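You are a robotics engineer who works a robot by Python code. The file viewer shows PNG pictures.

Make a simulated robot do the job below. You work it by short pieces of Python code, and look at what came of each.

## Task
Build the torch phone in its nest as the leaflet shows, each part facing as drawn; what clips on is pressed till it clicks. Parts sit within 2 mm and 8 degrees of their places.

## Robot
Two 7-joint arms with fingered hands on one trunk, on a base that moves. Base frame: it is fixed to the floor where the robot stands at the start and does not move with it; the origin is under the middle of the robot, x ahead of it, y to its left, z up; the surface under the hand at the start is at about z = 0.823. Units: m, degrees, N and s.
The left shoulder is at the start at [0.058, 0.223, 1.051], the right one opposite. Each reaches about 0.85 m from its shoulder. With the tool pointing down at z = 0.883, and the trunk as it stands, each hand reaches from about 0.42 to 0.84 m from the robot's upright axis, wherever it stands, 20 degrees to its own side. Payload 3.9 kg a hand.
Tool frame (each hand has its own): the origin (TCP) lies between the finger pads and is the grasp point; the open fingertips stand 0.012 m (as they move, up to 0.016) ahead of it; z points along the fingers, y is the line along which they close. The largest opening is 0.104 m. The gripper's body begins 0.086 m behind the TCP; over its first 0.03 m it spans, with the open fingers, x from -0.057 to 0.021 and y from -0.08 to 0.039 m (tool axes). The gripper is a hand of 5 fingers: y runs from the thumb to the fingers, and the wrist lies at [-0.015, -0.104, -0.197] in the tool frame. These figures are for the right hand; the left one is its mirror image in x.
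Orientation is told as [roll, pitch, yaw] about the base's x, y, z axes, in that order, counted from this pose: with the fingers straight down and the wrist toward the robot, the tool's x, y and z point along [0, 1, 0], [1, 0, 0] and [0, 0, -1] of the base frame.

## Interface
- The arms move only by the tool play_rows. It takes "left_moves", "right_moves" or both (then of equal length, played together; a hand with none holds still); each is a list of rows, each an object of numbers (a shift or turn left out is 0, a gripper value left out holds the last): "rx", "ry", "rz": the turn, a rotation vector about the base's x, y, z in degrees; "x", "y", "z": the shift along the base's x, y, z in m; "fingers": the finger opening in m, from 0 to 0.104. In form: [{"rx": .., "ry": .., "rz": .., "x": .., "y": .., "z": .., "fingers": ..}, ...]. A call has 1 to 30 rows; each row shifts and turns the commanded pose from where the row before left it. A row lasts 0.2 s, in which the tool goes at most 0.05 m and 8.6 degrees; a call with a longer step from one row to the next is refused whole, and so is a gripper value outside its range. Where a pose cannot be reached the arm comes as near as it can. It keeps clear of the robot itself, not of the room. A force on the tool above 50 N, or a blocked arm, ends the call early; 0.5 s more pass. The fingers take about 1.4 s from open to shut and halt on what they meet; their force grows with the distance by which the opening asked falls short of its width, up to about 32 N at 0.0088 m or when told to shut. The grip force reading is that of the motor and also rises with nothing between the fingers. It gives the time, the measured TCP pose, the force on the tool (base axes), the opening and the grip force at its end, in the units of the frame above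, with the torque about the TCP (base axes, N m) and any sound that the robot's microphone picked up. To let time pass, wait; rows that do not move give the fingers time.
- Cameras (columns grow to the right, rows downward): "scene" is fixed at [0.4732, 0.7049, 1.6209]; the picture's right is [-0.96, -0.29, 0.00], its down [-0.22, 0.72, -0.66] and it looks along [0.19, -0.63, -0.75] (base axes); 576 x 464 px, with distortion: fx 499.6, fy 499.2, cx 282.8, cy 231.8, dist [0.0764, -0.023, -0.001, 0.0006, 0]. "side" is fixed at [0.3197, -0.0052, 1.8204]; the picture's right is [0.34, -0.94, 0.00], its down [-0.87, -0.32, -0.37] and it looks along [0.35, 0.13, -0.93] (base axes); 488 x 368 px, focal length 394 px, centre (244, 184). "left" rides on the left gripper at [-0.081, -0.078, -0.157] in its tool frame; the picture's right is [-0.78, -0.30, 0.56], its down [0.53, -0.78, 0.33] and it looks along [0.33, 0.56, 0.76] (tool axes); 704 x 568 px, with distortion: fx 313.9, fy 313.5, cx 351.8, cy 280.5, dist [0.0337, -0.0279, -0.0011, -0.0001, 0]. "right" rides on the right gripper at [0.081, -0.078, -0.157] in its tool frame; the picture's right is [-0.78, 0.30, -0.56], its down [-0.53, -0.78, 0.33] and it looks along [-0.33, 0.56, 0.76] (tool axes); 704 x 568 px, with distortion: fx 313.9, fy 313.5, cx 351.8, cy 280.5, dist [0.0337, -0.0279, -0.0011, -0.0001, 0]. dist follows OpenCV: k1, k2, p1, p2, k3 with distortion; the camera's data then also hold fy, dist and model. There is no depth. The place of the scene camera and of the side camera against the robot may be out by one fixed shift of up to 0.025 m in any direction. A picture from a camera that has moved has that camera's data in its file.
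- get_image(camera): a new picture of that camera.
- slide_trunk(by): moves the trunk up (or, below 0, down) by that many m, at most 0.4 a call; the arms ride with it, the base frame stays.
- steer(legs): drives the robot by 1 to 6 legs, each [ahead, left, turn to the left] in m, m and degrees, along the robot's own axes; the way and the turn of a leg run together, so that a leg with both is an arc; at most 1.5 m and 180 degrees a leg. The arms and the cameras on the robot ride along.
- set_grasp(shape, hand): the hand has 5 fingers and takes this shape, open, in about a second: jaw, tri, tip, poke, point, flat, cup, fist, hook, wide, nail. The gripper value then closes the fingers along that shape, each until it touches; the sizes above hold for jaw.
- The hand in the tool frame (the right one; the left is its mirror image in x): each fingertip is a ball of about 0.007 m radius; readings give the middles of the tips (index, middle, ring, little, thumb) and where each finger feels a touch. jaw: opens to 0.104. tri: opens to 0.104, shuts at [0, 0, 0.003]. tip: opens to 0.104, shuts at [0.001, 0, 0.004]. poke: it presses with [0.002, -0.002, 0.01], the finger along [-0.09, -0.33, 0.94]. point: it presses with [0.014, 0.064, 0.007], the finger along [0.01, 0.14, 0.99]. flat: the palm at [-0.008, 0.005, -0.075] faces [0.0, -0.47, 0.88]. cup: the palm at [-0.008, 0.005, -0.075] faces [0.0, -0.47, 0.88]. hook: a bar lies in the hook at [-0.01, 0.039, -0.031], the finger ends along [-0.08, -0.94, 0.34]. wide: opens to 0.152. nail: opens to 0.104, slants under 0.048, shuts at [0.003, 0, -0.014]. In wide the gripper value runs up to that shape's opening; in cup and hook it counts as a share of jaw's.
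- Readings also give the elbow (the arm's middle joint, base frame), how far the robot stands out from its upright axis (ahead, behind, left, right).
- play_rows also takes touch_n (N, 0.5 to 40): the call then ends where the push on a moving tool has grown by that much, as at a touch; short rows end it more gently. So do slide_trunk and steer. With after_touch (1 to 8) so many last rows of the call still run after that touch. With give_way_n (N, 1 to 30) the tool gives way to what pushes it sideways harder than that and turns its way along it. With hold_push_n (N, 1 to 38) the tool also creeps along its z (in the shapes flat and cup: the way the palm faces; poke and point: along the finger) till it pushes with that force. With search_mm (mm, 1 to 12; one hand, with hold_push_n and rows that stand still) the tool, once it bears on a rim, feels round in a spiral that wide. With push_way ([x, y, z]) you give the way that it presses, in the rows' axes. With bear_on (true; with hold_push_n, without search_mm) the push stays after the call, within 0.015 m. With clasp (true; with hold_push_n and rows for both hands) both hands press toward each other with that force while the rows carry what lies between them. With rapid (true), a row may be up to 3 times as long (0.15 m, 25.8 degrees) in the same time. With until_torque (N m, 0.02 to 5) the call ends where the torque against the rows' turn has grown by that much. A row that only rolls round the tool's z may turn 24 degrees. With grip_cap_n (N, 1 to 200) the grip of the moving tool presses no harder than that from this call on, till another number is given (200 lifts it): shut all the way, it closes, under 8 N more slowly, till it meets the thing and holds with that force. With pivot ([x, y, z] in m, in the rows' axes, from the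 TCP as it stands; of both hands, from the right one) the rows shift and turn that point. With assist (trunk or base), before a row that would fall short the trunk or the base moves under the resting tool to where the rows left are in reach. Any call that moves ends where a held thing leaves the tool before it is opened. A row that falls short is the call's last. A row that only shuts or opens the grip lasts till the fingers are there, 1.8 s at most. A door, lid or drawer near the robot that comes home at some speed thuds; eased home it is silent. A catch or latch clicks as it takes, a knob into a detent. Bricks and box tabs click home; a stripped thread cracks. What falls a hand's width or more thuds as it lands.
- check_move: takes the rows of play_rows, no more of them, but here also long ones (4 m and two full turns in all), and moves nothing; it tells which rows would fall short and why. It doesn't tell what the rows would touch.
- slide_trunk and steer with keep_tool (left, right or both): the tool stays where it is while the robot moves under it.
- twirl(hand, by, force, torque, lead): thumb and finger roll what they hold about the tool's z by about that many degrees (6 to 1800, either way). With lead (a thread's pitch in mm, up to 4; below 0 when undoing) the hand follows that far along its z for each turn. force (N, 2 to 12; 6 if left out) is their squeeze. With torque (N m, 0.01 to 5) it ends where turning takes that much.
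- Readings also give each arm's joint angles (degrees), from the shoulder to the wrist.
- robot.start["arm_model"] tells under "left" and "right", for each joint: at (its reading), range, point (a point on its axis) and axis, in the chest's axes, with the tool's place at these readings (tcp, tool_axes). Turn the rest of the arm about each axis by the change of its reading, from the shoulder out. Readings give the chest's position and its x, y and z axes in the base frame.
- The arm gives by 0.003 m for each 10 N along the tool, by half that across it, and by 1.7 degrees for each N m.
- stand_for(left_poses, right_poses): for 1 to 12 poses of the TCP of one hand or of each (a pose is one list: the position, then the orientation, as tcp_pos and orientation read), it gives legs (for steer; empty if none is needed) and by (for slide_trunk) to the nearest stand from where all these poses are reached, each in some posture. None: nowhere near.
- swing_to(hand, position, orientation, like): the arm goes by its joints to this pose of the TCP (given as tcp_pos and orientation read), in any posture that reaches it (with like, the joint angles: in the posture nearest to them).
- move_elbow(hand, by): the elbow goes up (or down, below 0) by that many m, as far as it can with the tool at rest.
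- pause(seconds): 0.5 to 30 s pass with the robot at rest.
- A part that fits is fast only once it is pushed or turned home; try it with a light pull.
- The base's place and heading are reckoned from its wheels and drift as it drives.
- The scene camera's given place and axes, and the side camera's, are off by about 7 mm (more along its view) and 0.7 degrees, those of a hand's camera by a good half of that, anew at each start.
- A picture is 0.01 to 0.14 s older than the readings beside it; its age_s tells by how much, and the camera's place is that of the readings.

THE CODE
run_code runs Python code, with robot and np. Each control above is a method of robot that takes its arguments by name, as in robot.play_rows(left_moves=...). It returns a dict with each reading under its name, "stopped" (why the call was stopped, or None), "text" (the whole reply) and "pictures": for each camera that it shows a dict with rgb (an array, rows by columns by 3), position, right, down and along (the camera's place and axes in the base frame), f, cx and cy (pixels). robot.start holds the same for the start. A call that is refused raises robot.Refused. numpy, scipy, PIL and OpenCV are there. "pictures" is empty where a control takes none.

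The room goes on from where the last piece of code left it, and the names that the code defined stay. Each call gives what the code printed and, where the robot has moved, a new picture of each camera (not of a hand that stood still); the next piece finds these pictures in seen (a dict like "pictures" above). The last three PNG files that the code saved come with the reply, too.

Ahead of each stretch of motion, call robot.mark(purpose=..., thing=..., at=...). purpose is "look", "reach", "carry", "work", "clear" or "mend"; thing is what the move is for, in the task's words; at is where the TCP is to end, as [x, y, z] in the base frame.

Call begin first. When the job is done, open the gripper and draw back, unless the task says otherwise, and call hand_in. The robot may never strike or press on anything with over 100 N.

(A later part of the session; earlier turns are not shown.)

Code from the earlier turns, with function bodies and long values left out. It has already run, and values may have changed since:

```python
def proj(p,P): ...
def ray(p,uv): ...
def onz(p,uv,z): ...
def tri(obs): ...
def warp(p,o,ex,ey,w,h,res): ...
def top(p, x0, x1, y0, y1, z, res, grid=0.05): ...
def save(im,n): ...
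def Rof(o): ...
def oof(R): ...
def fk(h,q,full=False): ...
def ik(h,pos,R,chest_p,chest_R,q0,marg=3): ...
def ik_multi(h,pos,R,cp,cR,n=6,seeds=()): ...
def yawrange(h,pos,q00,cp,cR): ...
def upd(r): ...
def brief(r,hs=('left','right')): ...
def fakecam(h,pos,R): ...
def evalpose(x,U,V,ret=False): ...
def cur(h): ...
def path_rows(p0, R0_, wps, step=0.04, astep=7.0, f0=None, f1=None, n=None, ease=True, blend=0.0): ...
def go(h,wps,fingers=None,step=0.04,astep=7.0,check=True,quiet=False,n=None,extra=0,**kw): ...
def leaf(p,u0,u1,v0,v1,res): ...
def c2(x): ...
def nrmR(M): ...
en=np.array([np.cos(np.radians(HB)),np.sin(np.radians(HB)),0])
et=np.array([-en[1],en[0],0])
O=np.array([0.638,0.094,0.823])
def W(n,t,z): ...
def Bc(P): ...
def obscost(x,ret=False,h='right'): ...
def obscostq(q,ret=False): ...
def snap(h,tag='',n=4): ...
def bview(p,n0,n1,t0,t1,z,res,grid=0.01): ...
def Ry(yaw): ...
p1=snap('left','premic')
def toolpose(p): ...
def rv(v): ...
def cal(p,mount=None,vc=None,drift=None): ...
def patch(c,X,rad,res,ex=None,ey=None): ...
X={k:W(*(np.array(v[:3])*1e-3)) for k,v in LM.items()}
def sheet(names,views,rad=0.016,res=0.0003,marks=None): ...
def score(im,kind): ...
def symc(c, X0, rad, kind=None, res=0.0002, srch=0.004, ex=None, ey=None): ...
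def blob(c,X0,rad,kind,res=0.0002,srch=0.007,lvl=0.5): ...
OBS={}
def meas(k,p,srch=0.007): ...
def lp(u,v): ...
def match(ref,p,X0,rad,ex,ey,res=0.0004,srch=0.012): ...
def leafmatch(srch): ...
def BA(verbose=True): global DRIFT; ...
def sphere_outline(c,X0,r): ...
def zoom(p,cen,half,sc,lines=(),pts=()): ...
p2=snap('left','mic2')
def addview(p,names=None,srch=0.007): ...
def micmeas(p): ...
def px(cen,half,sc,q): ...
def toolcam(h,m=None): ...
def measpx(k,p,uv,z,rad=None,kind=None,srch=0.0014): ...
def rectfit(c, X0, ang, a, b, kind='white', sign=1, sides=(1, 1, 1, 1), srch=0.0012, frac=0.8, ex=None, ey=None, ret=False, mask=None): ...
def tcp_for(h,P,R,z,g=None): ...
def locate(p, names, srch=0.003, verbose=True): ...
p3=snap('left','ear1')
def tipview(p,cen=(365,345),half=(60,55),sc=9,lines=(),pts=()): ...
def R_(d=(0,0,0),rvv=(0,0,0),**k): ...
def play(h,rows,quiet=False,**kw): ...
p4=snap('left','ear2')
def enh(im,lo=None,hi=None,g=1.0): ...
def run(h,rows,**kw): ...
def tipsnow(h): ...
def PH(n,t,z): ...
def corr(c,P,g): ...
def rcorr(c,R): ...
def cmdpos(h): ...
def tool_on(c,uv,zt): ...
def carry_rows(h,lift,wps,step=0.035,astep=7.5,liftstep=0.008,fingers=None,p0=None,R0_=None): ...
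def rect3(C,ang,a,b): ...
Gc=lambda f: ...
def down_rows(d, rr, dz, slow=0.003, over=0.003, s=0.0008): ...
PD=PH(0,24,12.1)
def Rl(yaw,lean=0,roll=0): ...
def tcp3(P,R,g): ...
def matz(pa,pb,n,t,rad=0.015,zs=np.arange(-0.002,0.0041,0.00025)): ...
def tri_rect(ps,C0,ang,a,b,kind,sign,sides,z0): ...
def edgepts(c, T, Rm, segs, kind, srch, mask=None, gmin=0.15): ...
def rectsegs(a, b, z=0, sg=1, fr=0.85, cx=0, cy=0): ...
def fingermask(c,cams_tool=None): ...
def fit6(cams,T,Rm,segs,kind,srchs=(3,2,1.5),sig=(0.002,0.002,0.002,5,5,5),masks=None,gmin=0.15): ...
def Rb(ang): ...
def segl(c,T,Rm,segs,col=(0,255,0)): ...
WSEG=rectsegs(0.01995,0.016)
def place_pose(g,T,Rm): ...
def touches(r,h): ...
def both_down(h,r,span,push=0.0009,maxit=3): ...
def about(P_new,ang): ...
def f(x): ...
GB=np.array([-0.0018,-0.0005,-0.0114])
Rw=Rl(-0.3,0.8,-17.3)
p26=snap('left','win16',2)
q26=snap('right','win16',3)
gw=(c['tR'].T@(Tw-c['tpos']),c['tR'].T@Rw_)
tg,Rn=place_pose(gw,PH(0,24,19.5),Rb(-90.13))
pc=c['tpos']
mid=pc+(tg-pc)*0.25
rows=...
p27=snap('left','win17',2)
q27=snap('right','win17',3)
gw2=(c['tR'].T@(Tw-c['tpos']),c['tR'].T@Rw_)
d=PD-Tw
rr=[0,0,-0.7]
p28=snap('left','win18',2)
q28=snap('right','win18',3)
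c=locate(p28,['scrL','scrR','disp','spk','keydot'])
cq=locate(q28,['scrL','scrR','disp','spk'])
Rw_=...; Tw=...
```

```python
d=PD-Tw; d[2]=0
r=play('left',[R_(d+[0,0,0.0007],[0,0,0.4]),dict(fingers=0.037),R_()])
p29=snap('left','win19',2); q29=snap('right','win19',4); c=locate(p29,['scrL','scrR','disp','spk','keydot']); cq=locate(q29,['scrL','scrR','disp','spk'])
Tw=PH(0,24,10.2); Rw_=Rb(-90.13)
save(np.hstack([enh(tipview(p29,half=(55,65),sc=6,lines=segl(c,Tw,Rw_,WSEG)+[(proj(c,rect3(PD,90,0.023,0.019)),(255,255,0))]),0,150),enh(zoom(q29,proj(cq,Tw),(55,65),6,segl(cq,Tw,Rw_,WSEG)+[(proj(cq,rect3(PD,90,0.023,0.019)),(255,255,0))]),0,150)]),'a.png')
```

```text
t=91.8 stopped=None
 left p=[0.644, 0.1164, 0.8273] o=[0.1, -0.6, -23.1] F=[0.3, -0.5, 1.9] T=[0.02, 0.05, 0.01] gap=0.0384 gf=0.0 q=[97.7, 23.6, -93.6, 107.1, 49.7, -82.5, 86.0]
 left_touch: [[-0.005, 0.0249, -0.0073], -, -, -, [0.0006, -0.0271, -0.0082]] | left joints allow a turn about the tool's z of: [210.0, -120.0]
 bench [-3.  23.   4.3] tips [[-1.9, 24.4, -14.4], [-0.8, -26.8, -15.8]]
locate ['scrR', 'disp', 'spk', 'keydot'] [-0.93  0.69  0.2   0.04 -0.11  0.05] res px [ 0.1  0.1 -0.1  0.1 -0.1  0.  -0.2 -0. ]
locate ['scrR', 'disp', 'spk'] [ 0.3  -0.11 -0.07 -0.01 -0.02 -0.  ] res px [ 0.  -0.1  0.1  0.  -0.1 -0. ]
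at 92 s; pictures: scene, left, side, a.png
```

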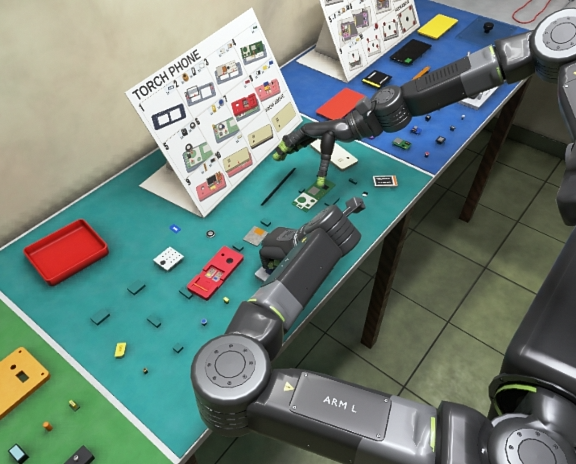

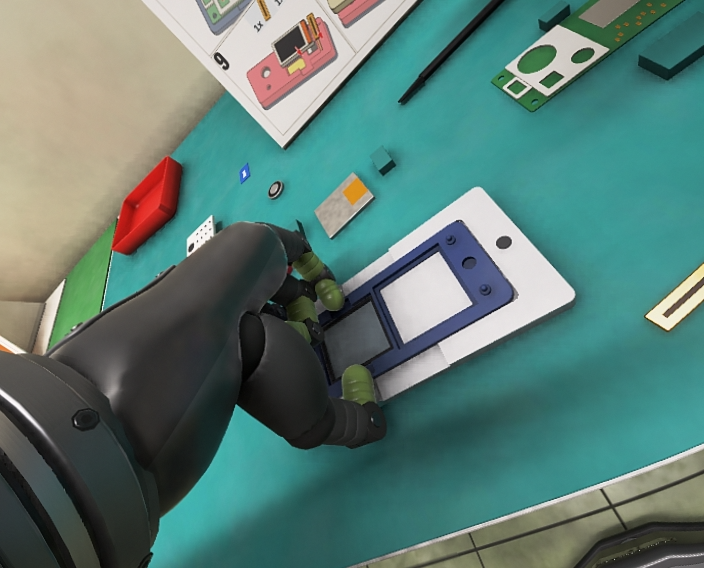

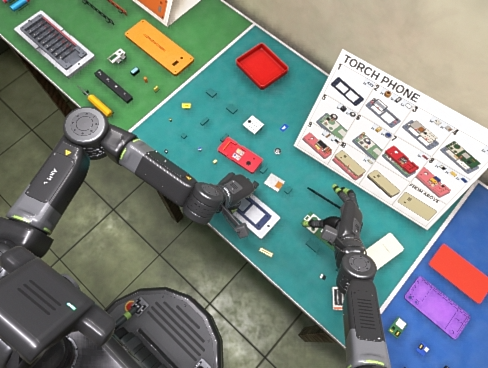

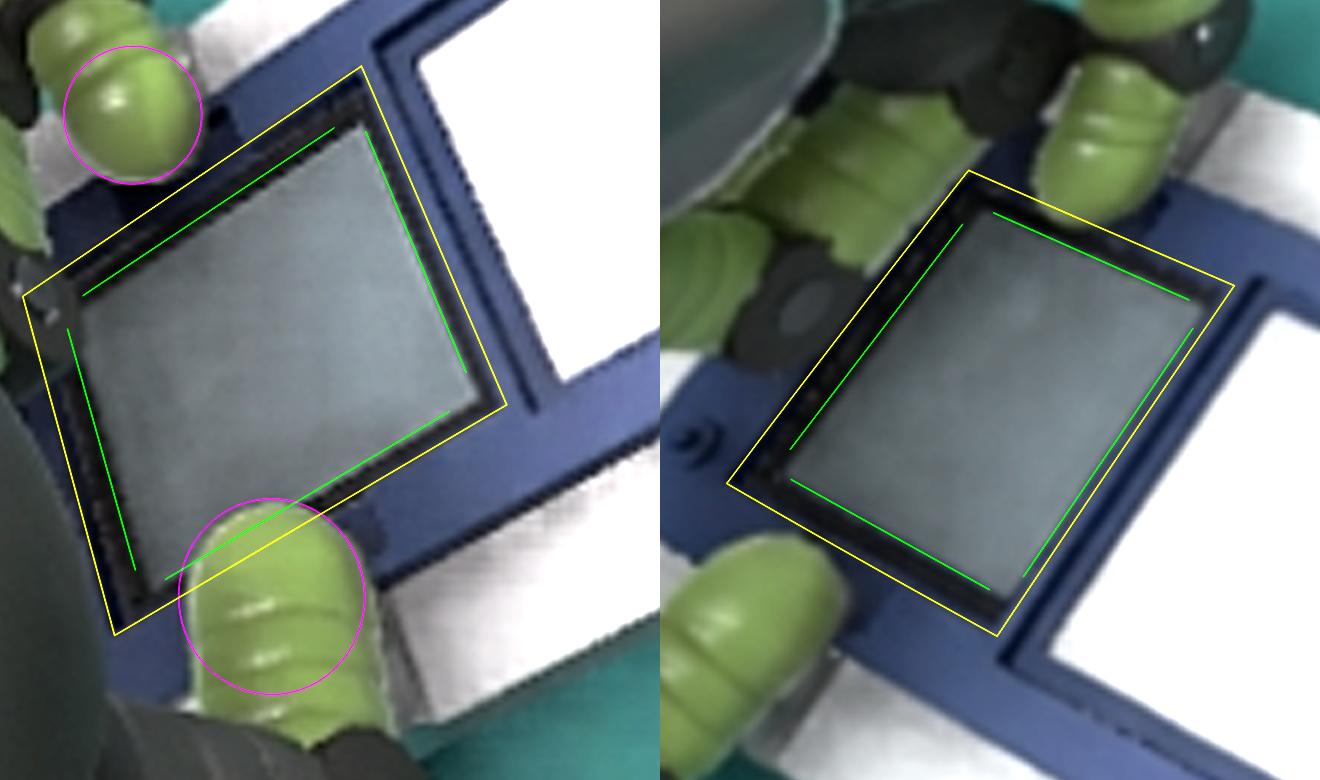

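```python
BA(1)
for k in ('motor','camlens','mic','keydot','spk','disp','scrL','scrR'): print(k,(Bc(X[k])*1000).round(2))
def circ3(C,r,n=40): th=np.linspace(0,2*np.pi,n); return C+r*(np.outer(np.cos(th),en)+np.outer(np.sin(th),et))
ims=[]
for p in (p1,p2,p3,p4):
    cc=cal(p); Y=X['mic']; ims.append(zoom(p,proj(cc,Y-[0,0,0.003]),14,12,[(proj(cc,circ3(Y,0.003)),(255,0,255)),(proj(cc,circ3(np.r_[Y[:2],O[2]+0.0062],0.003)),(255,255,0)),(proj(cc,rect3(np.r_[Y[:2],O[2]+0.0002],0,0.0022,0.0022)),(255,255,255))]))
ims2=[zoom(p,proj(cal(p),X['mic']-[0,0,0.003]),14,12) for p in (p1,p2,p3,p4)]
save(np.vstack([np.hstack(ims),enh(np.hstack(ims2),0,170)]),'a.png')
```

```text
cost 80.1 n 410
L [ 0.56  0.   -0.63  0.33  0.11  0.14] +- [0.19 0.17 0.32 0.05 0.04 0.04]
R [ 6.36  1.87  4.34  0.25  0.45 -0.1 ] +- [0.4  0.29 0.34 0.06 0.05 0.05]
drift [-1.4234 -2.1749 -0.1721]
motor [ 35.5  219.05  10.16]
camlens [-34.57 284.11  12.17]
mic [ 46.2  349.73   9.8 ]
keydot [195.6  173.98  11.43]
spk [181.59  53.27   3.99]
disp [103.88 -16.61   3.27]
scrL [-4.69 71.   10.83]
scrR [ -4.92 -72.97  11.13]
at 92 s; pictures: a.png
```

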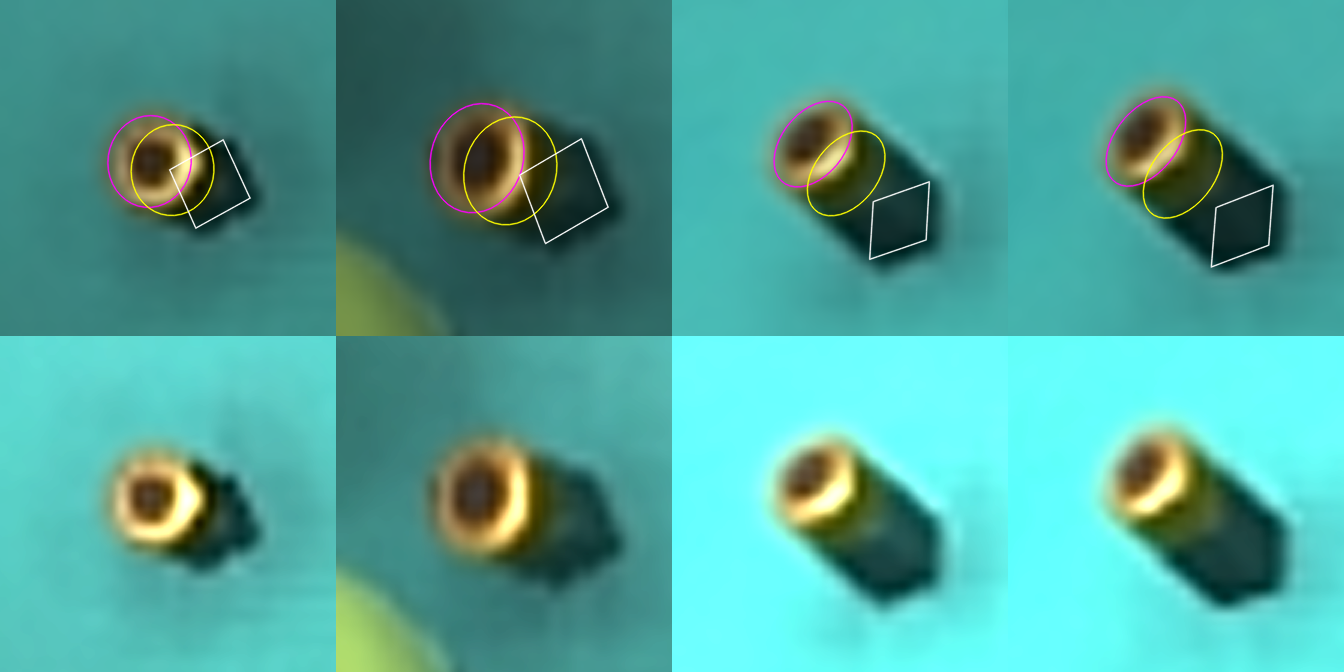

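```python
X['mic']=W(0.0462,0.3494,0.0100)
GM=np.array([-0.0028,-0.0012,-0.012]); Rm_=Rl(-50,1.5,0); tg=tcp3(X['mic'],Rm_,GM); print(Bc(tg)*1000); p,R=cur('left')
robot.mark(purpose='reach',thing='the microphone (step 2)',at=tg.round(3).tolist())
rows=[R_([0,0,0.008])]+carry_rows('left',0,[(p+(tg-p)*0.15*np.array([1,1,0])+[0,0,0.026],Rl(-7,1,0)),(tg+(p-tg)*0.1*np.array([1,1,0])+[0,0,0.028],Rl(-46,1.5,0)),(tg+[0,0,0.014],Rm_)],step=0.04,fingers=0.012,p0=p+[0,0,0.008])
r=run('left',rows)
p30=snap('left','mic3',4); q30=snap('right','mic3',6); c=locate(p30,['scrL','scrR','disp','spk','keydot','ysq','bsq','motor','camlens']); cq=locate(q30,['scrL','scrR','disp','spk','keydot'])
print(c['tR'].T@(X['mic']-c['tpos'])*1000)
Y=X['mic']
save(np.hstack([tipview(p30,half=(36,36),sc=10,lines=[(proj(c,circ3(Y,0.003)),(255,255,0))]),enh(bview(cq,-0.041,0.031,-0.005,0.065,0.0102,0.0001,0.01),0,170)]),'a.png')
```

```text
[ 49.3179 350.0402  -1.9645]
t=95.1 stopped=None
 left p=[0.8176, 0.3994, 0.8333] o=[-0.3, -1.7, -72.4] F=[0.2, 0.0, -0.4] T=[-0.02, 0.02, 0.03] gap=0.0128 gf=0.1 q=[91.9, 61.9, -83.2, 77.5, 111.6, -58.8, -42.4]
 left joints allow a turn about the tool's z of: [70.0, -210.0]
 bench [ 49.1 350.9  10.3] tips [[-2.9, 13.2, -13.6], [-1.7, -13.8, -14.4]]
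locate ['keydot', 'ysq', 'bsq', 'motor', 'camlens'] [ 0.32  0.4  -0.06 -0.04  0.01 -0.  ] res px [ 0.   0.1  0.  -0.1 -0.1 -0.1  0.   0.1 -0.   0.1]
locate ['scrL', 'scrR', 'disp', 'spk', 'keydot'] [ 0.24 -0.19  0.23  0.01  0.01  0.  ] res px [-0.2  0.1  0.1 -0.1  0.  -0.1  0.1 -0.2  0.1  0.1]
[-4.0826 -1.1566  1.097 ]
at 95 s; pictures: scene, left, side, a.png
```

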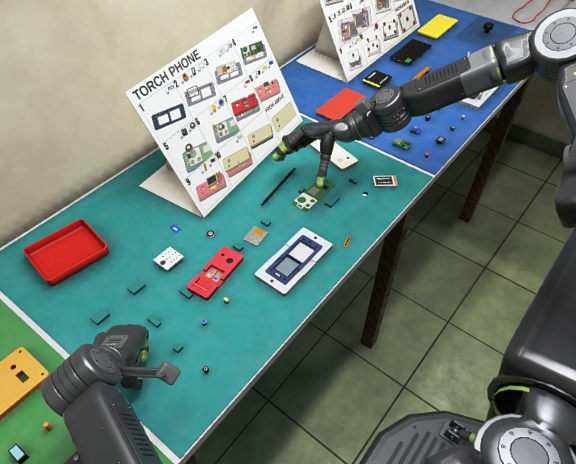

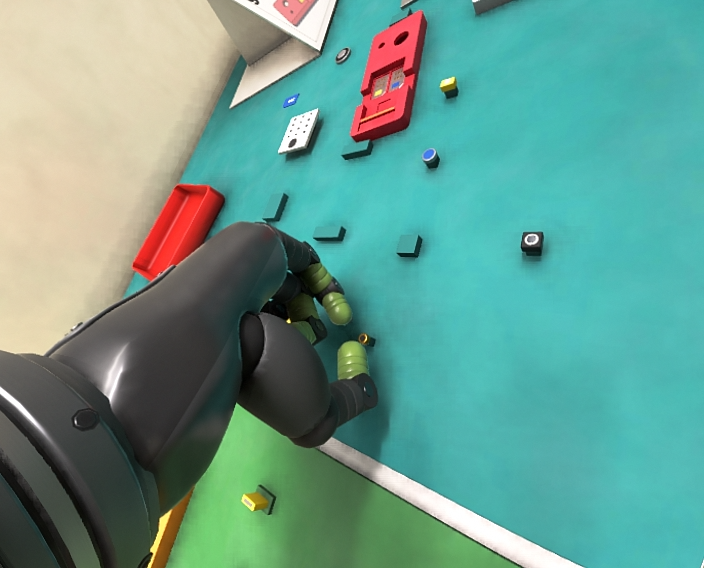

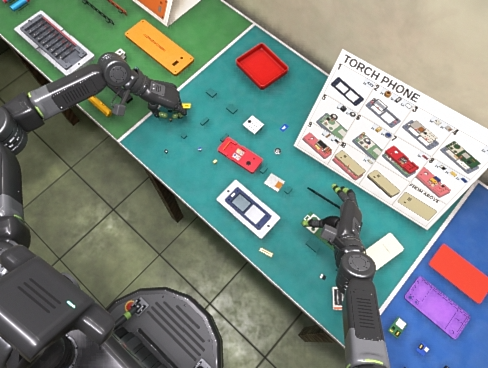

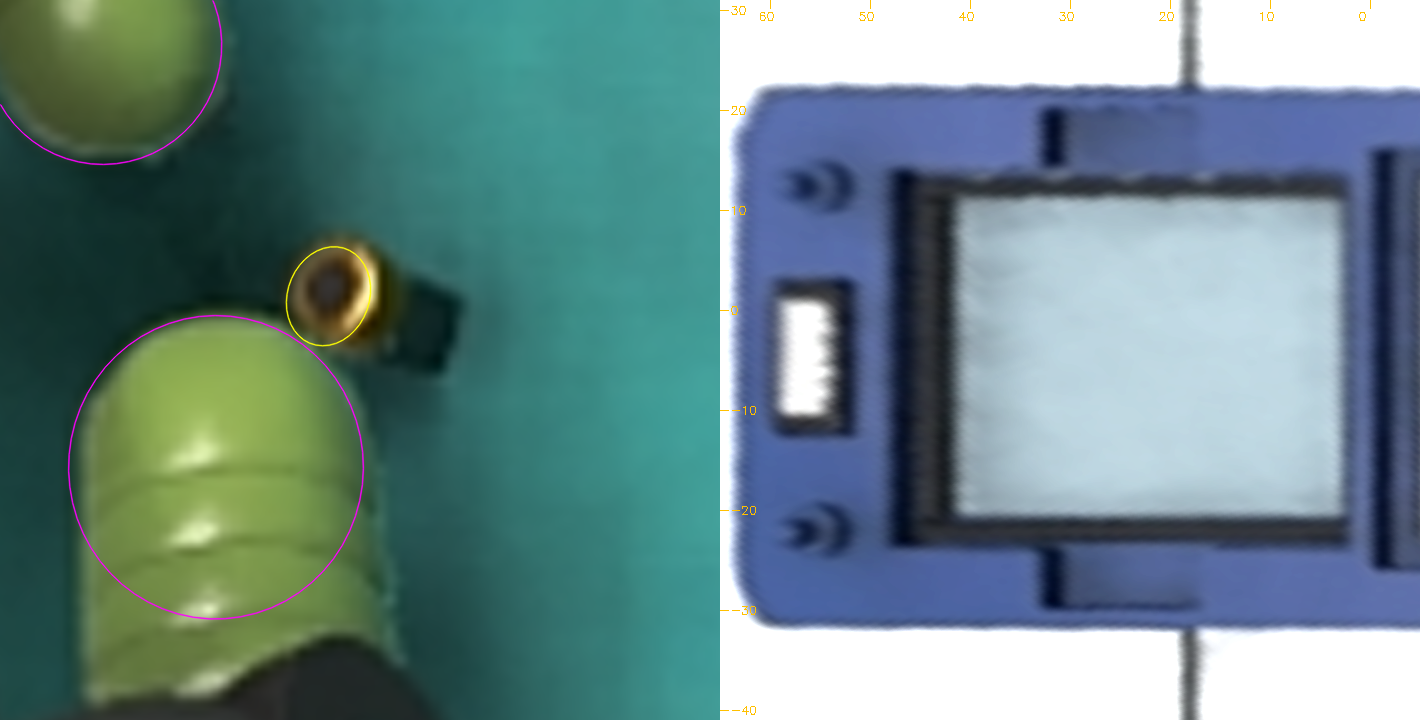

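```python
def darkc(p,Y,rad=0.0021):
    c=cal(p); o=symc(c,Y,rad,None,res=0.0001,srch=0.0008); return proj(c,o[0]),o[1]
uv30=px((365,345),(36,36),10,(328,287)); ob=[]
for p,Y in ((p30,onz(cal(p30),uv30,O[2]+0.01)),(p2,onz(cal(p2),OBS[('mic',p2['id'])],O[2]+0.01)),(p1,onz(cal(p1),OBS[('mic',p1['id'])],O[2]+0.01))):
    uv,e=darkc(p,Y); ob.append((cal(p),uv)); print(uv,e)
print(uv30); Y,res=tri(ob); print(Bc(Y)*1000,res)
PM=onz(c,ob[0][1],O[2]+np.clip(Bc(Y)[2],0.0097,0.0104)); print(Bc(PM)*1000)
GM=np.array([-0.0029,-0.0012,-0.0118]); tg=tcp3(PM,Rm_,GM); d=tg-c['tpos']; rr=rcorr(c,Rm_); print(d*1000,rr)
r=play('left',[R_(d*[1,1,0.3],rr),R_(d*[0,0,0.4]),R_(d*[0,0,0.2]),R_(d*[0,0,0.1])])
p31=snap('left','mic4',4); c=locate(p31,['keydot','ysq','bsq','motor','camlens'])
uv,e=darkc(p31,PM); Y=onz(c,uv,PM[2]); print(c['tR'].T@(PM-c['tpos'])*1000,c['tR'].T@(Y-c['tpos'])*1000,e)
save(tipview(p31,cen=(350,338),half=(30,30),sc=14,lines=[(proj(c,circ3(PM,0.003)),(255,255,0))]),'a.png')
```

```text
[362.0087 337.8189] 0.9176633691552161
[367.5853 338.9486] 0.5721579928502152
[406.2578 352.1849] 0.3494934046190289
[361.8 337.7]
[ 45.5408 349.1126  11.0933] [array([-0.2,  0.1]), array([-0.,  0.]), array([0.2, 0.1])]
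[ 45.8932 348.9805  10.4   ]
[ -1.4613  -1.0042 -12.474 ] [ 0.338  -0.2227 -0.1147]
t=96.1 stopped=None
 left p=[0.8164, 0.3993, 0.8217] o=[0.1, -1.1, -72.3] F=[0.0, 0.3, 0.2] T=[0.03, 0.0, 0.01] gap=0.0128 gf=0.1 q=[91.8, 61.9, -85.6, 77.9, 111.8, -56.7, -42.8]
 left joints allow a turn about the tool's z of: [70.0, -210.0]
 bench [ 48.  350.3  -1.3] tips [[-2.9, 13.2, -13.6], [-1.7, -13.8, -14.4]]
locate ['keydot', 'ysq', 'bsq', 'motor', 'camlens'] [-0.42  0.55 -0.28 -0.03 -0.01 -0.04] res px [ 0.   0.1 -0.  -0.1 -0.1 -0.1  0.1  0.2  0.   0. ]
[ -2.7472   0.3419 -11.0849] [ -2.4203   0.3737 -11.0837] 0.7980216884197365
at 96 s; pictures: scene, left, side, a.png
```

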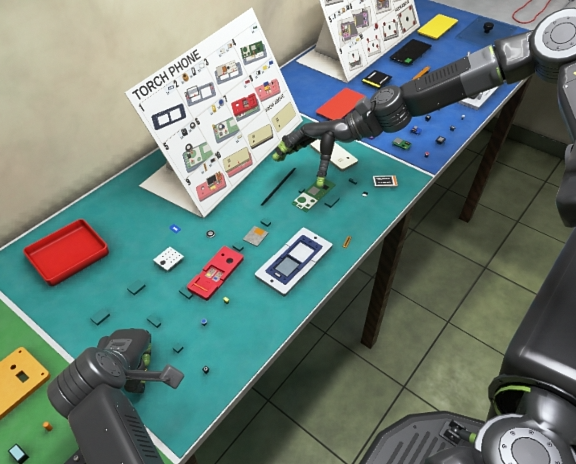

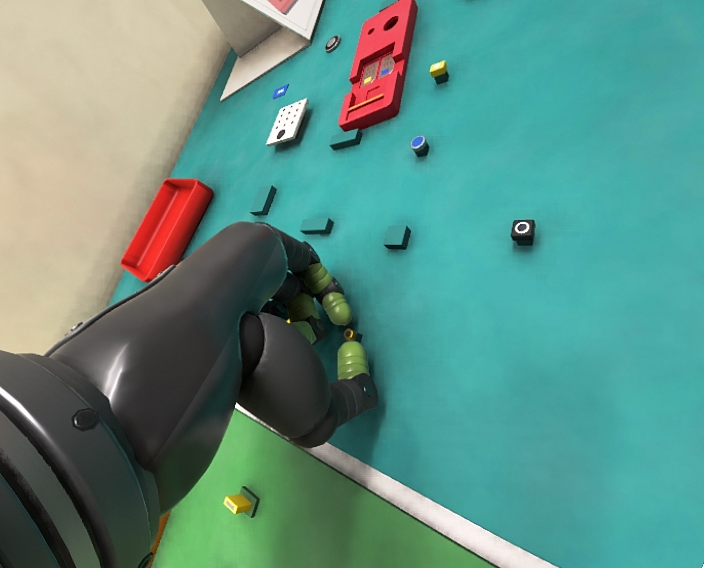

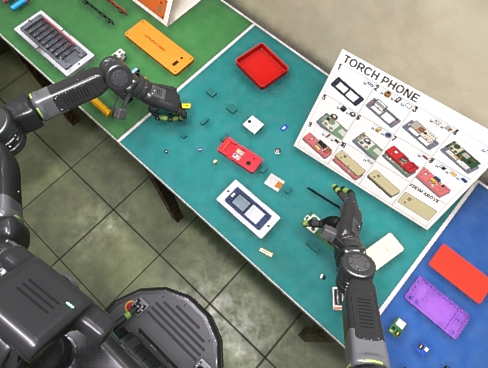

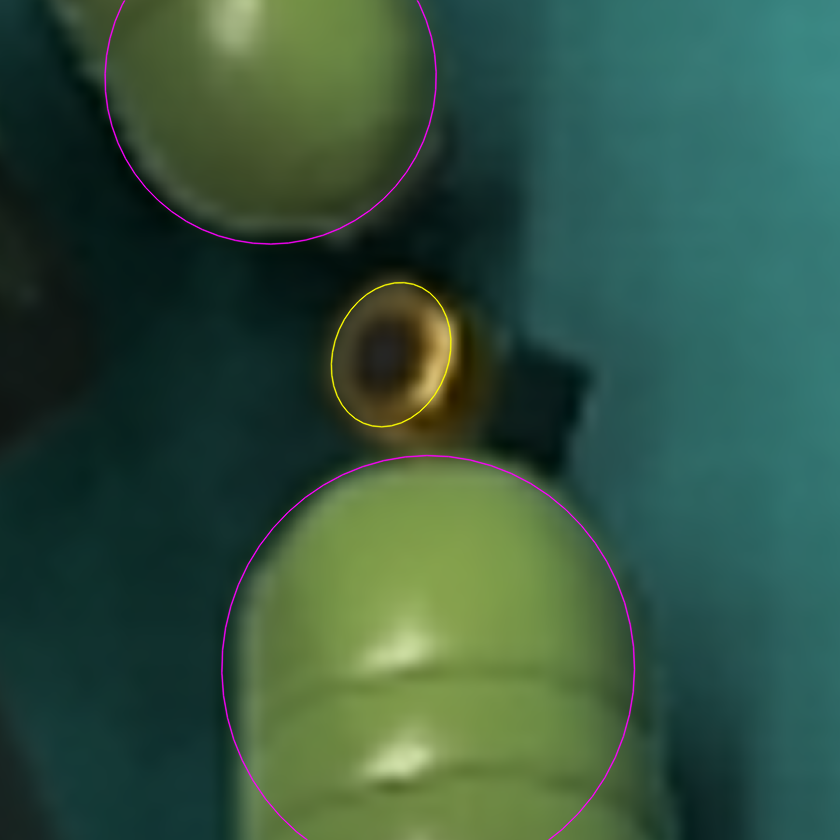

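```python
d=c['tR']@(np.array([-2.5,0.35,-11.1])-np.array([-2.8,-1.0,-12.5]))*1e-3
r=play('left',[R_(d),R_(),dict(fingers=0.0)],grip_cap_n=1.5)
p32=snap('left','mic5',3); c=locate(p32,['keydot','ysq','bsq','motor','camlens']); print(c['tR'].T@(PM-c['tpos'])*1000)
save(enh(tipview(p32,cen=(350,338),half=(24,24),sc=16,lines=[(proj(c,circ3(PM,0.003)),(255,255,0))]),0,170),'a.png')
```

```text
t=97.8 stopped=None
 left p=[0.8162, 0.3988, 0.8194] o=[0.1, -1.1, -72.3] F=[0.2, -1.1, 0.9] T=[0.02, 0.02, 0.0] gap=0.0037 gf=1.4 q=[91.7, 61.7, -85.5, 77.8, 111.7, -56.6, -42.8]
 left_touch: [[-0.0038, 0.0024, -0.0103], -, -, -, [-0.0032, -0.0051, -0.0152]] | left joints allow a turn about the tool's z of: [70.0, -210.0]
 bench [ 48.  349.8  -3.6] tips [[-4.0, 6.6, -13.8], [-1.7, -11.8, -15.8]]
locate ['keydot', 'ysq', 'bsq', 'motor', 'camlens'] [ 0.23 -0.37  0.59 -0.1  -0.   -0.06] res px [-0.  -0.1  0.  -0.1  0.  -0.1 -0.   0.1 -0.1 -0. ]
[ -2.9102  -1.2004 -12.5929]
at 98 s; pictures: scene, left, side, a.png
```

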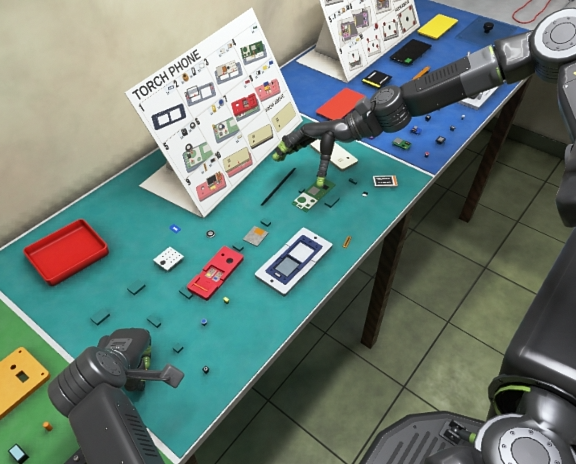

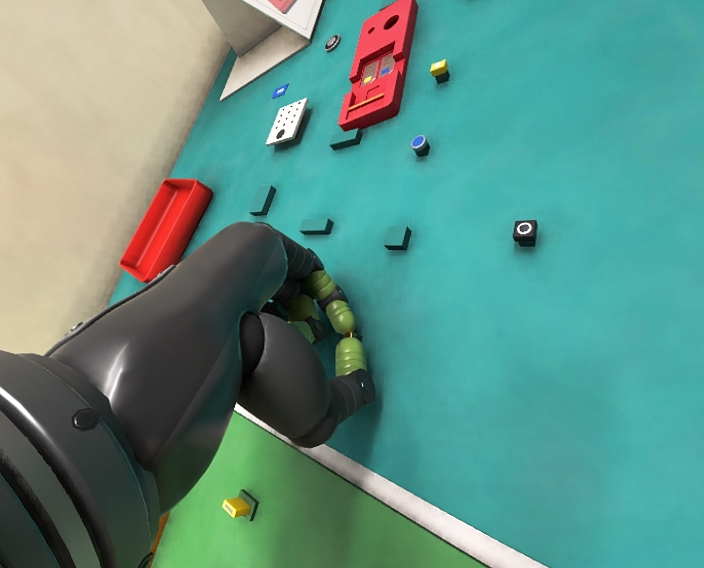

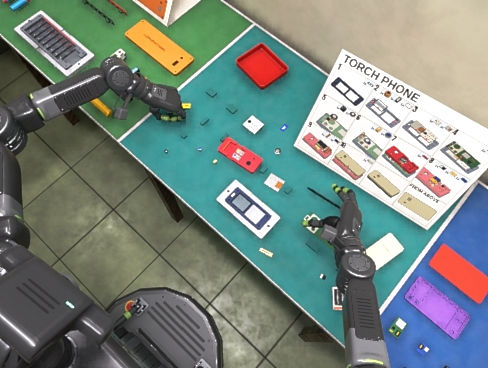

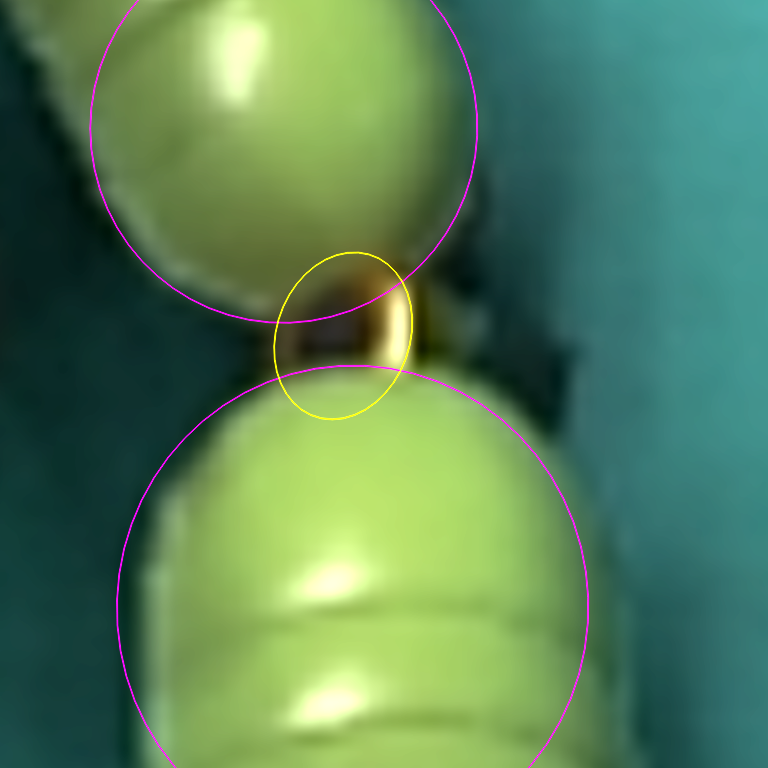

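```python
p33=snap('left','mic6',16); c=cal(p33)
def tiltcirc(c,C,r,th):
    Rt=c['tR']@rv([np.radians(th),0,0]); a=np.linspace(0,2*np.pi,40); return proj(c,C+r*(np.outer(np.cos(a),Rt[:,0])+np.outer(np.sin(a),Rt[:,1])))
c=cal(p32)
a=enh(zoom(p31,(347.5,333.5),10,26),0,170,0.7); b=enh(zoom(p33,(347.5,334.5),10,26),0,170,0.7)
b2=enh(zoom(p33,(347.5,334.5),10,26,[(tiltcirc(c,PM,0.0026,0),(255,255,0)),(tiltcirc(c,PM,0.0026,30),(255,0,255)),(tiltcirc(c,PM,0.0026,-30),(0,255,255))]),0,170,0.7)
save(np.hstack([a,b,b2]),'a.png')
```

```text
at 98 s; pictures: a.png
```

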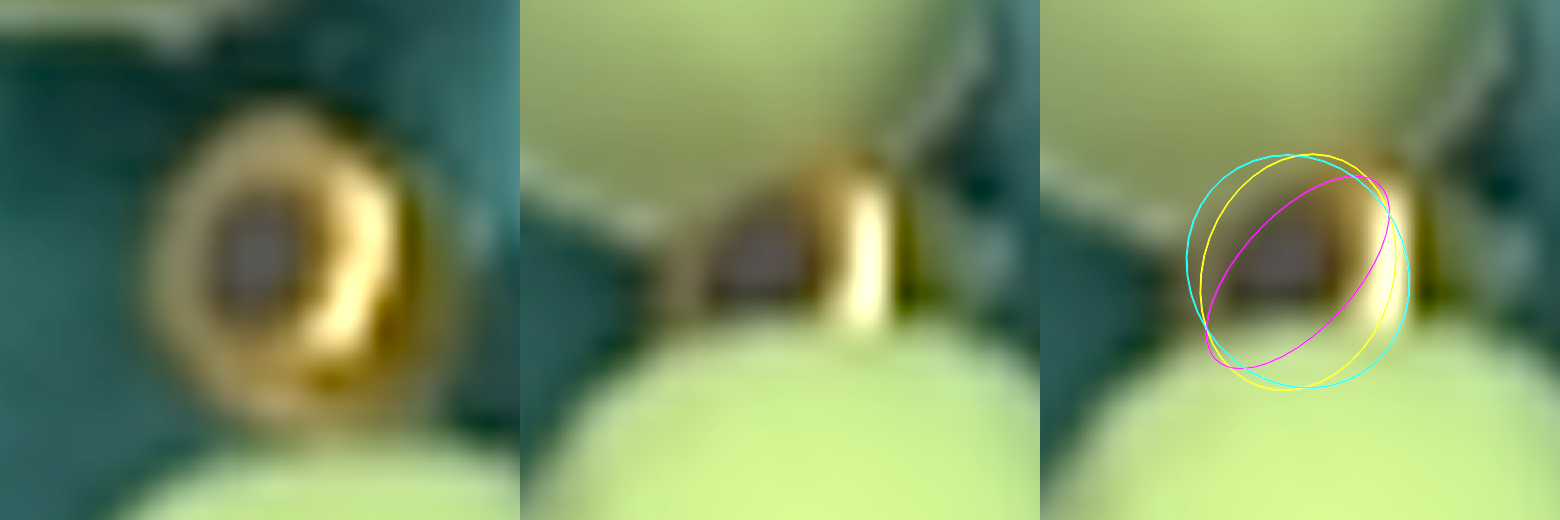

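```python
PMp=PH(0,-54,12.1); g=np.array([-0.0029,-0.0018,-0.009]); pc=c['tpos']; Rm_=c['tR']
tg=tcp3(PMp,Rm_,g); tg[2]=O[2]+0.009
robot.mark(purpose='carry',thing='the microphone, to its pocket in the shell',at=(tg-[0,0,0.0035]).round(3).tolist())
D=tg-pc; D[2]=0; up=O[2]+0.0155-pc[2]
fr=np.array([0.03,0.07,0.105,0.115,0.115,0.115,0.115,0.115,0.105,0.07,0.035,0.01]); fr/=fr.sum()
rows=[R_([0,0,0.004]),R_([0,0,0.009])]+[R_(D*f_+[0,0,(up-0.013) if i==0 else (-0.002 if i==len(fr)-1 else 0)]) for i,f_ in enumerate(fr)]+[R_([0,0,-0.0045])]
r=run('left',rows)
p34=snap('left','mic7',6); q34=snap('right','mic7',4); c=locate(p34,['scrL','scrR','disp','spk']); cq=locate(q34,['scrL','scrR','disp','spk'])
print(Bc(c['tpos'])*1000,'pocket in tool',c['tR'].T@(PMp-c['tpos'])*1000)
a=enh(zoom(p34,(351,338),22,14,[(proj(c,circ3(PMp,0.0036)),(255,255,0))]),0,170,0.7)
b=enh(zoom(q34,proj(cq,PMp),44,7,[(proj(cq,circ3(PMp,0.0036)),(255,255,0))]),0,170,0.7)
save(np.hstack([a,b]),'a.png')
```

```text
t=99.7 stopped=stopped in row 8 (left hand): the held thing left the tool; the commanded pose is now the measured one
 left p=[0.7619, 0.2987, 0.8384] o=[0.0, -1.3, -72.4] F=[0.2, -0.6, 0.0] T=[-0.01, 0.02, 0.01] gap=0.0 gf=0.8 q=[95.6, 56.9, -88.6, 92.8, 99.2, -51.5, -18.9]
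 left joints allow a turn about the tool's z of: [140.0, -190.0] | stopped in row 8 (left hand): the held thing left the tool; the commanded pose is now the measured one
 bench [ 36.1 236.5  15.4] tips [[-3.3, 5.3, -13.2], [-1.6, -6.8, -15.6]]
locate ['scrL', 'disp', 'spk'] [-0.26  0.17 -0.19 -0.   -0.01 -0.07] res px [ 0.   0.1  0.  -0.1  0.   0.1]
locate ['scrL', 'scrR', 'disp', 'spk'] [ 0.16 -0.42  0.28  0.02 -0.02 -0.03] res px [-0.1  0.1  0.  -0.   0.1 -0.1  0.1 -0.1]
[ 34.8706 237.1037  15.1927] pocket in tool [-218.7758  197.8442    7.3076]
at 100 s; pictures: scene, left, side, a.png
```

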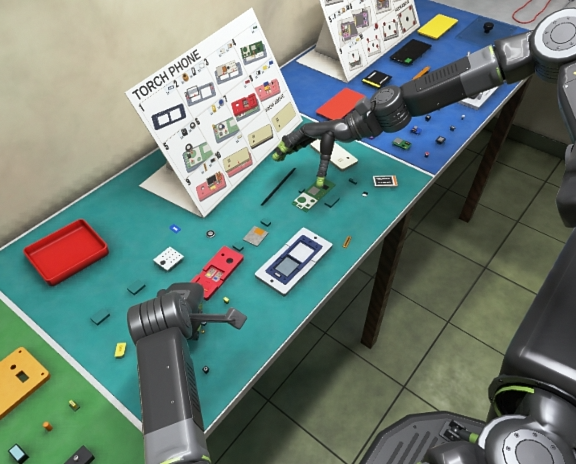

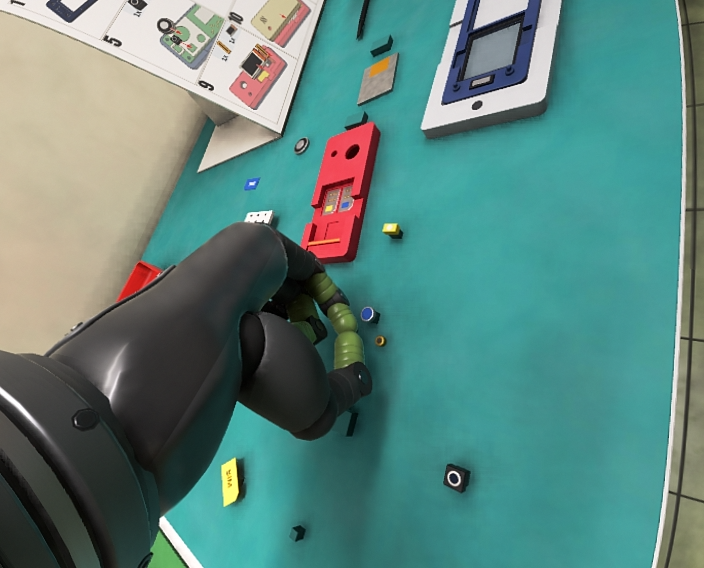

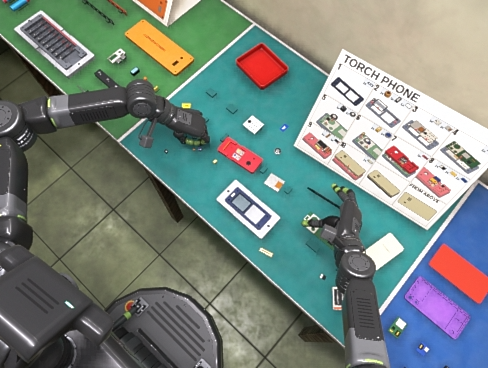

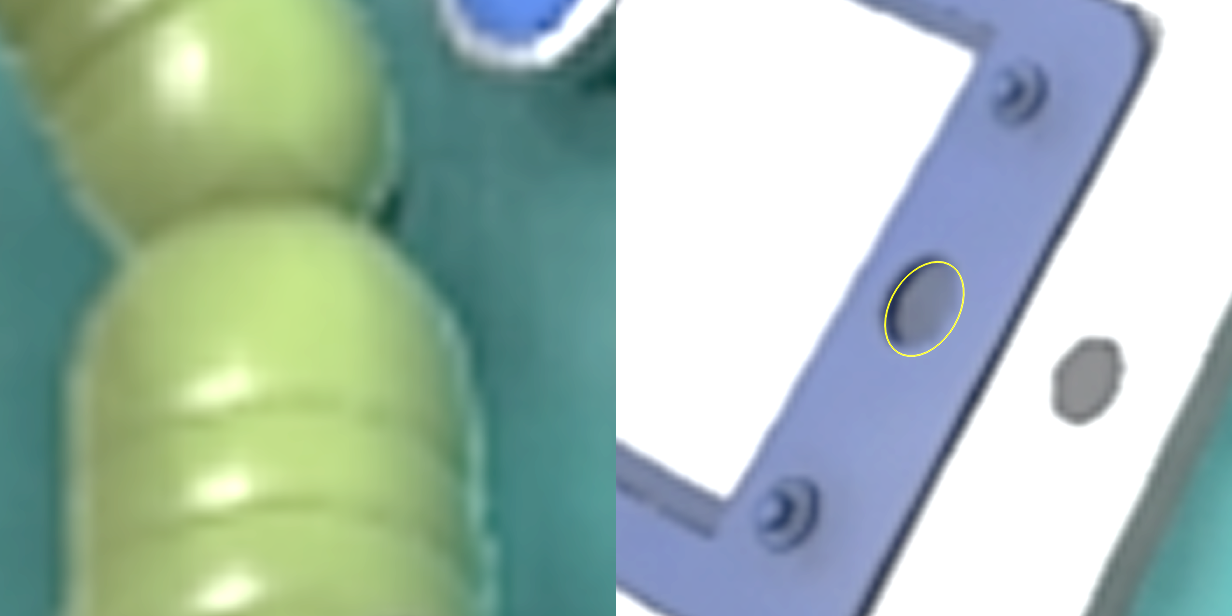

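```python
c=locate(p34,['scrL','disp','spk','motor','camlens','ysq','bsq'])
Y=onz(c,(380.3,341),O[2]+0.0042); uv,e=darkc(p34,Y); PM=onz(c,uv,O[2]+0.0042); print(Bc(PM)*1000,e)
save(np.hstack([zoom(p34,(374,330),28,12,[(proj(c,circ3(PM,0.0031)),(255,255,0))]),enh(bview(c,0.005,0.061,0.205,0.261,0.0042,0.056/672,0.005),0,220)]),'a.png')
```

```text
locate ['scrL', 'disp', 'spk', 'motor', 'camlens', 'ysq', 'bsq'] [-0.26  0.13 -0.31 -0.02 -0.01 -0.05] res px [ 0.1  0.1  0.1 -0.2  0.   0.  -0.1  0.2  0.1 -0.1  0.   0.1 -0.1  0. ]
[ 23.2897 234.1166   4.2   ] 1.0193031259792125
at 100 s; pictures: a.png
```

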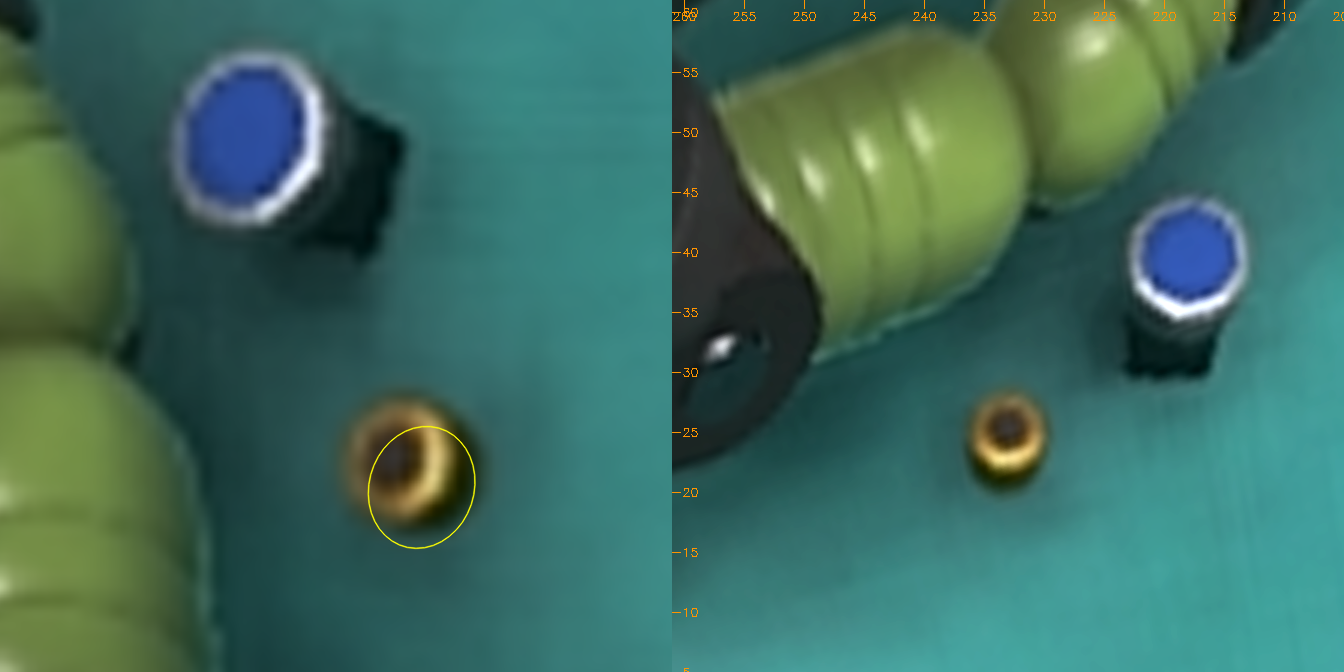

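```python
PM=W(0.0252,0.2331,0.0042); GM=np.array([-0.0010,-0.0012,-0.0105]); Rm_=Rl(-112,1.0,0); tg=tcp3(PM,Rm_,GM); print(Bc(tg)*1000)
robot.mark(purpose='mend',thing='the dropped microphone',at=tg.round(3).tolist())
rows=carry_rows('left',0,[(tg+[0,0,0.019],Rl(-100,1,0)),(tg+[0,0,0.007],Rm_)],step=0.006,fingers=0.011)
r=run('left',rows)
p35=snap('left','mic8',4); c=locate(p35,['scrR','motor','camlens','ysq','bsq']); print(c['tR'].T@(PM-c['tpos'])*1000)
save(enh(tipview(p35,cen=(350,335),half=(36,36),sc=12,lines=[(proj(c,circ3(PM,0.003)),(255,255,0))]),0,170),'a.png')
```

```text
[ 25.6091 231.443   -6.2775]
t=102.7 stopped=None
 left p=[0.748, 0.2996, 0.8228] o=[0.1, -1.0, -134.6] F=[0.5, 0.0, 0.0] T=[0.01, 0.0, 0.01] gap=0.011 gf=0.2 q=[91.3, 39.0, -80.9, 61.0, 120.5, -91.1, -90.9]
 left joints allow a turn about the tool's z of: [80.0, -250.0]
 bench [ 22.9 232.   -0.2] tips [[-3.7, 12.6, -13.8], [-1.6, -12.1, -14.8]]
locate ['scrR', 'camlens'] [ 0.82 -0.39 -0.06  0.01  0.    0.01] res px [-0.   0.1 -0.1  0.1]
[ 0.4965 -1.0217 -3.3873]
at 103 s; pictures: scene, left, side, a.png
```

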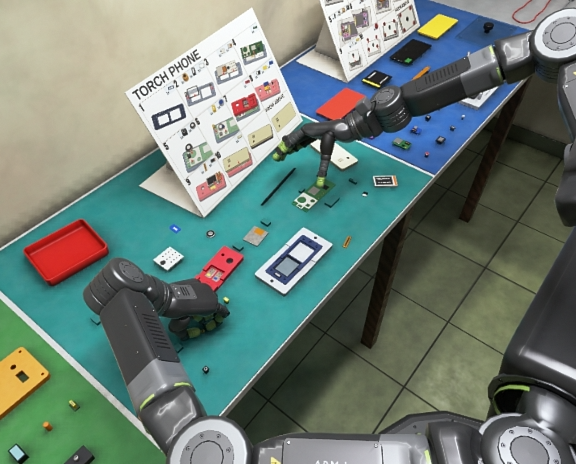

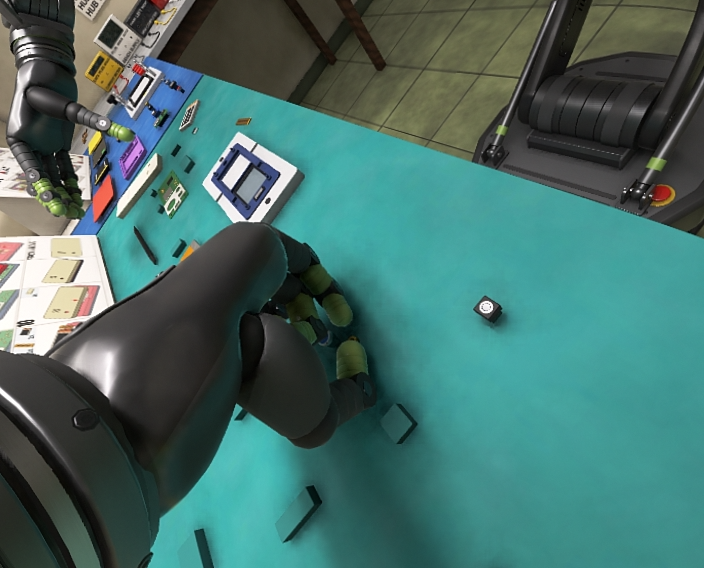

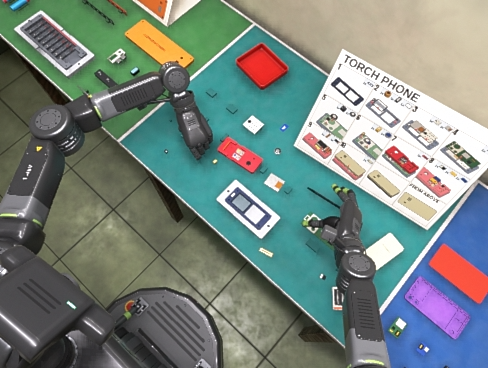

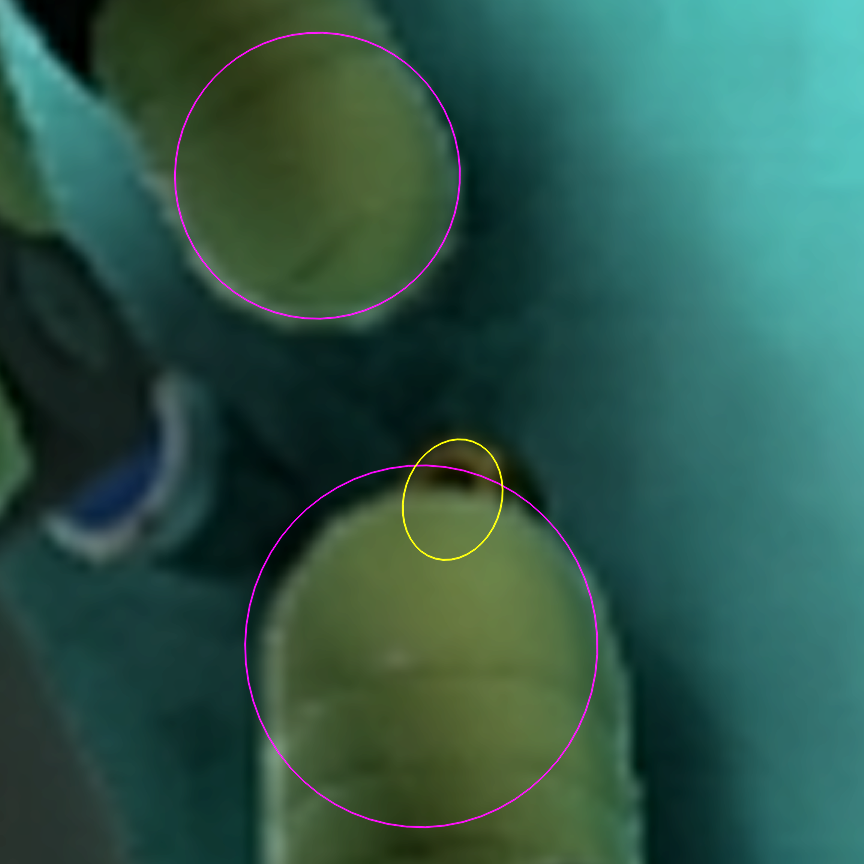

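```python
d,e=corr(c,PM,[-0.0010,-0.0012]); d=PM-(c['tpos']+c['tR']@np.array([-0.001,-0.0012,-0.0034])); d[2]=0
r=play('left',down_rows(d,rcorr(c,Rm_),Bc(c['tpos'])[2]+0.0065,slow=0.002),touch_n=2)
p36=snap('left','mic9',5); c=locate(p36,['scrR','camlens']); print(c['tR'].T@(PM-c['tpos'])*1000,Bc(c['tpos'])*1000)
save(enh(tipview(p36,cen=(350,335),half=(24,24),sc=16,lines=[(proj(c,circ3(PM,0.003)),(255,255,0))]),0,120,0.8),'a.png')
```

```text
t=104.7 stopped=stopped in row 7 (left hand): the force on the tool changed by as much as was asked; the commanded pose now lies on the row's line, as far along as the tool got
 left p=[0.7504, 0.299, 0.8178] o=[0.1, -1.0, -134.6] F=[1.1, -0.7, 2.0] T=[0.02, 0.02, 0.0] gap=0.011 gf=0.0 q=[91.6, 38.8, -82.9, 60.3, 121.6, -90.0, -92.0]
 left_touch: [[-0.0069, 0.0086, -0.0076], -, -, -, [-0.0023, -0.0125, -0.0063]] | left joints allow a turn about the tool's z of: [80.0, -250.0] | stopped in row 7 (left hand): the force on the tool changed by as much as was asked; the commanded pose now lies on the row's line, as far along as the tool got
 bench [ 25.4 232.4  -5.2] tips [[-3.7, 12.6, -13.8], [-2.7, -13.4, -15.0]]
locate ['scrR', 'camlens'] [ 0.18 -0.1  -0.08  0.02 -0.01  0.  ] res px [ 0.  0. -0.  0.]
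[ -0.5155  -0.5115 -10.1924] [ 25.4253 232.2611  -5.9812]
at 105 s; pictures: scene, left, side, a.png
```

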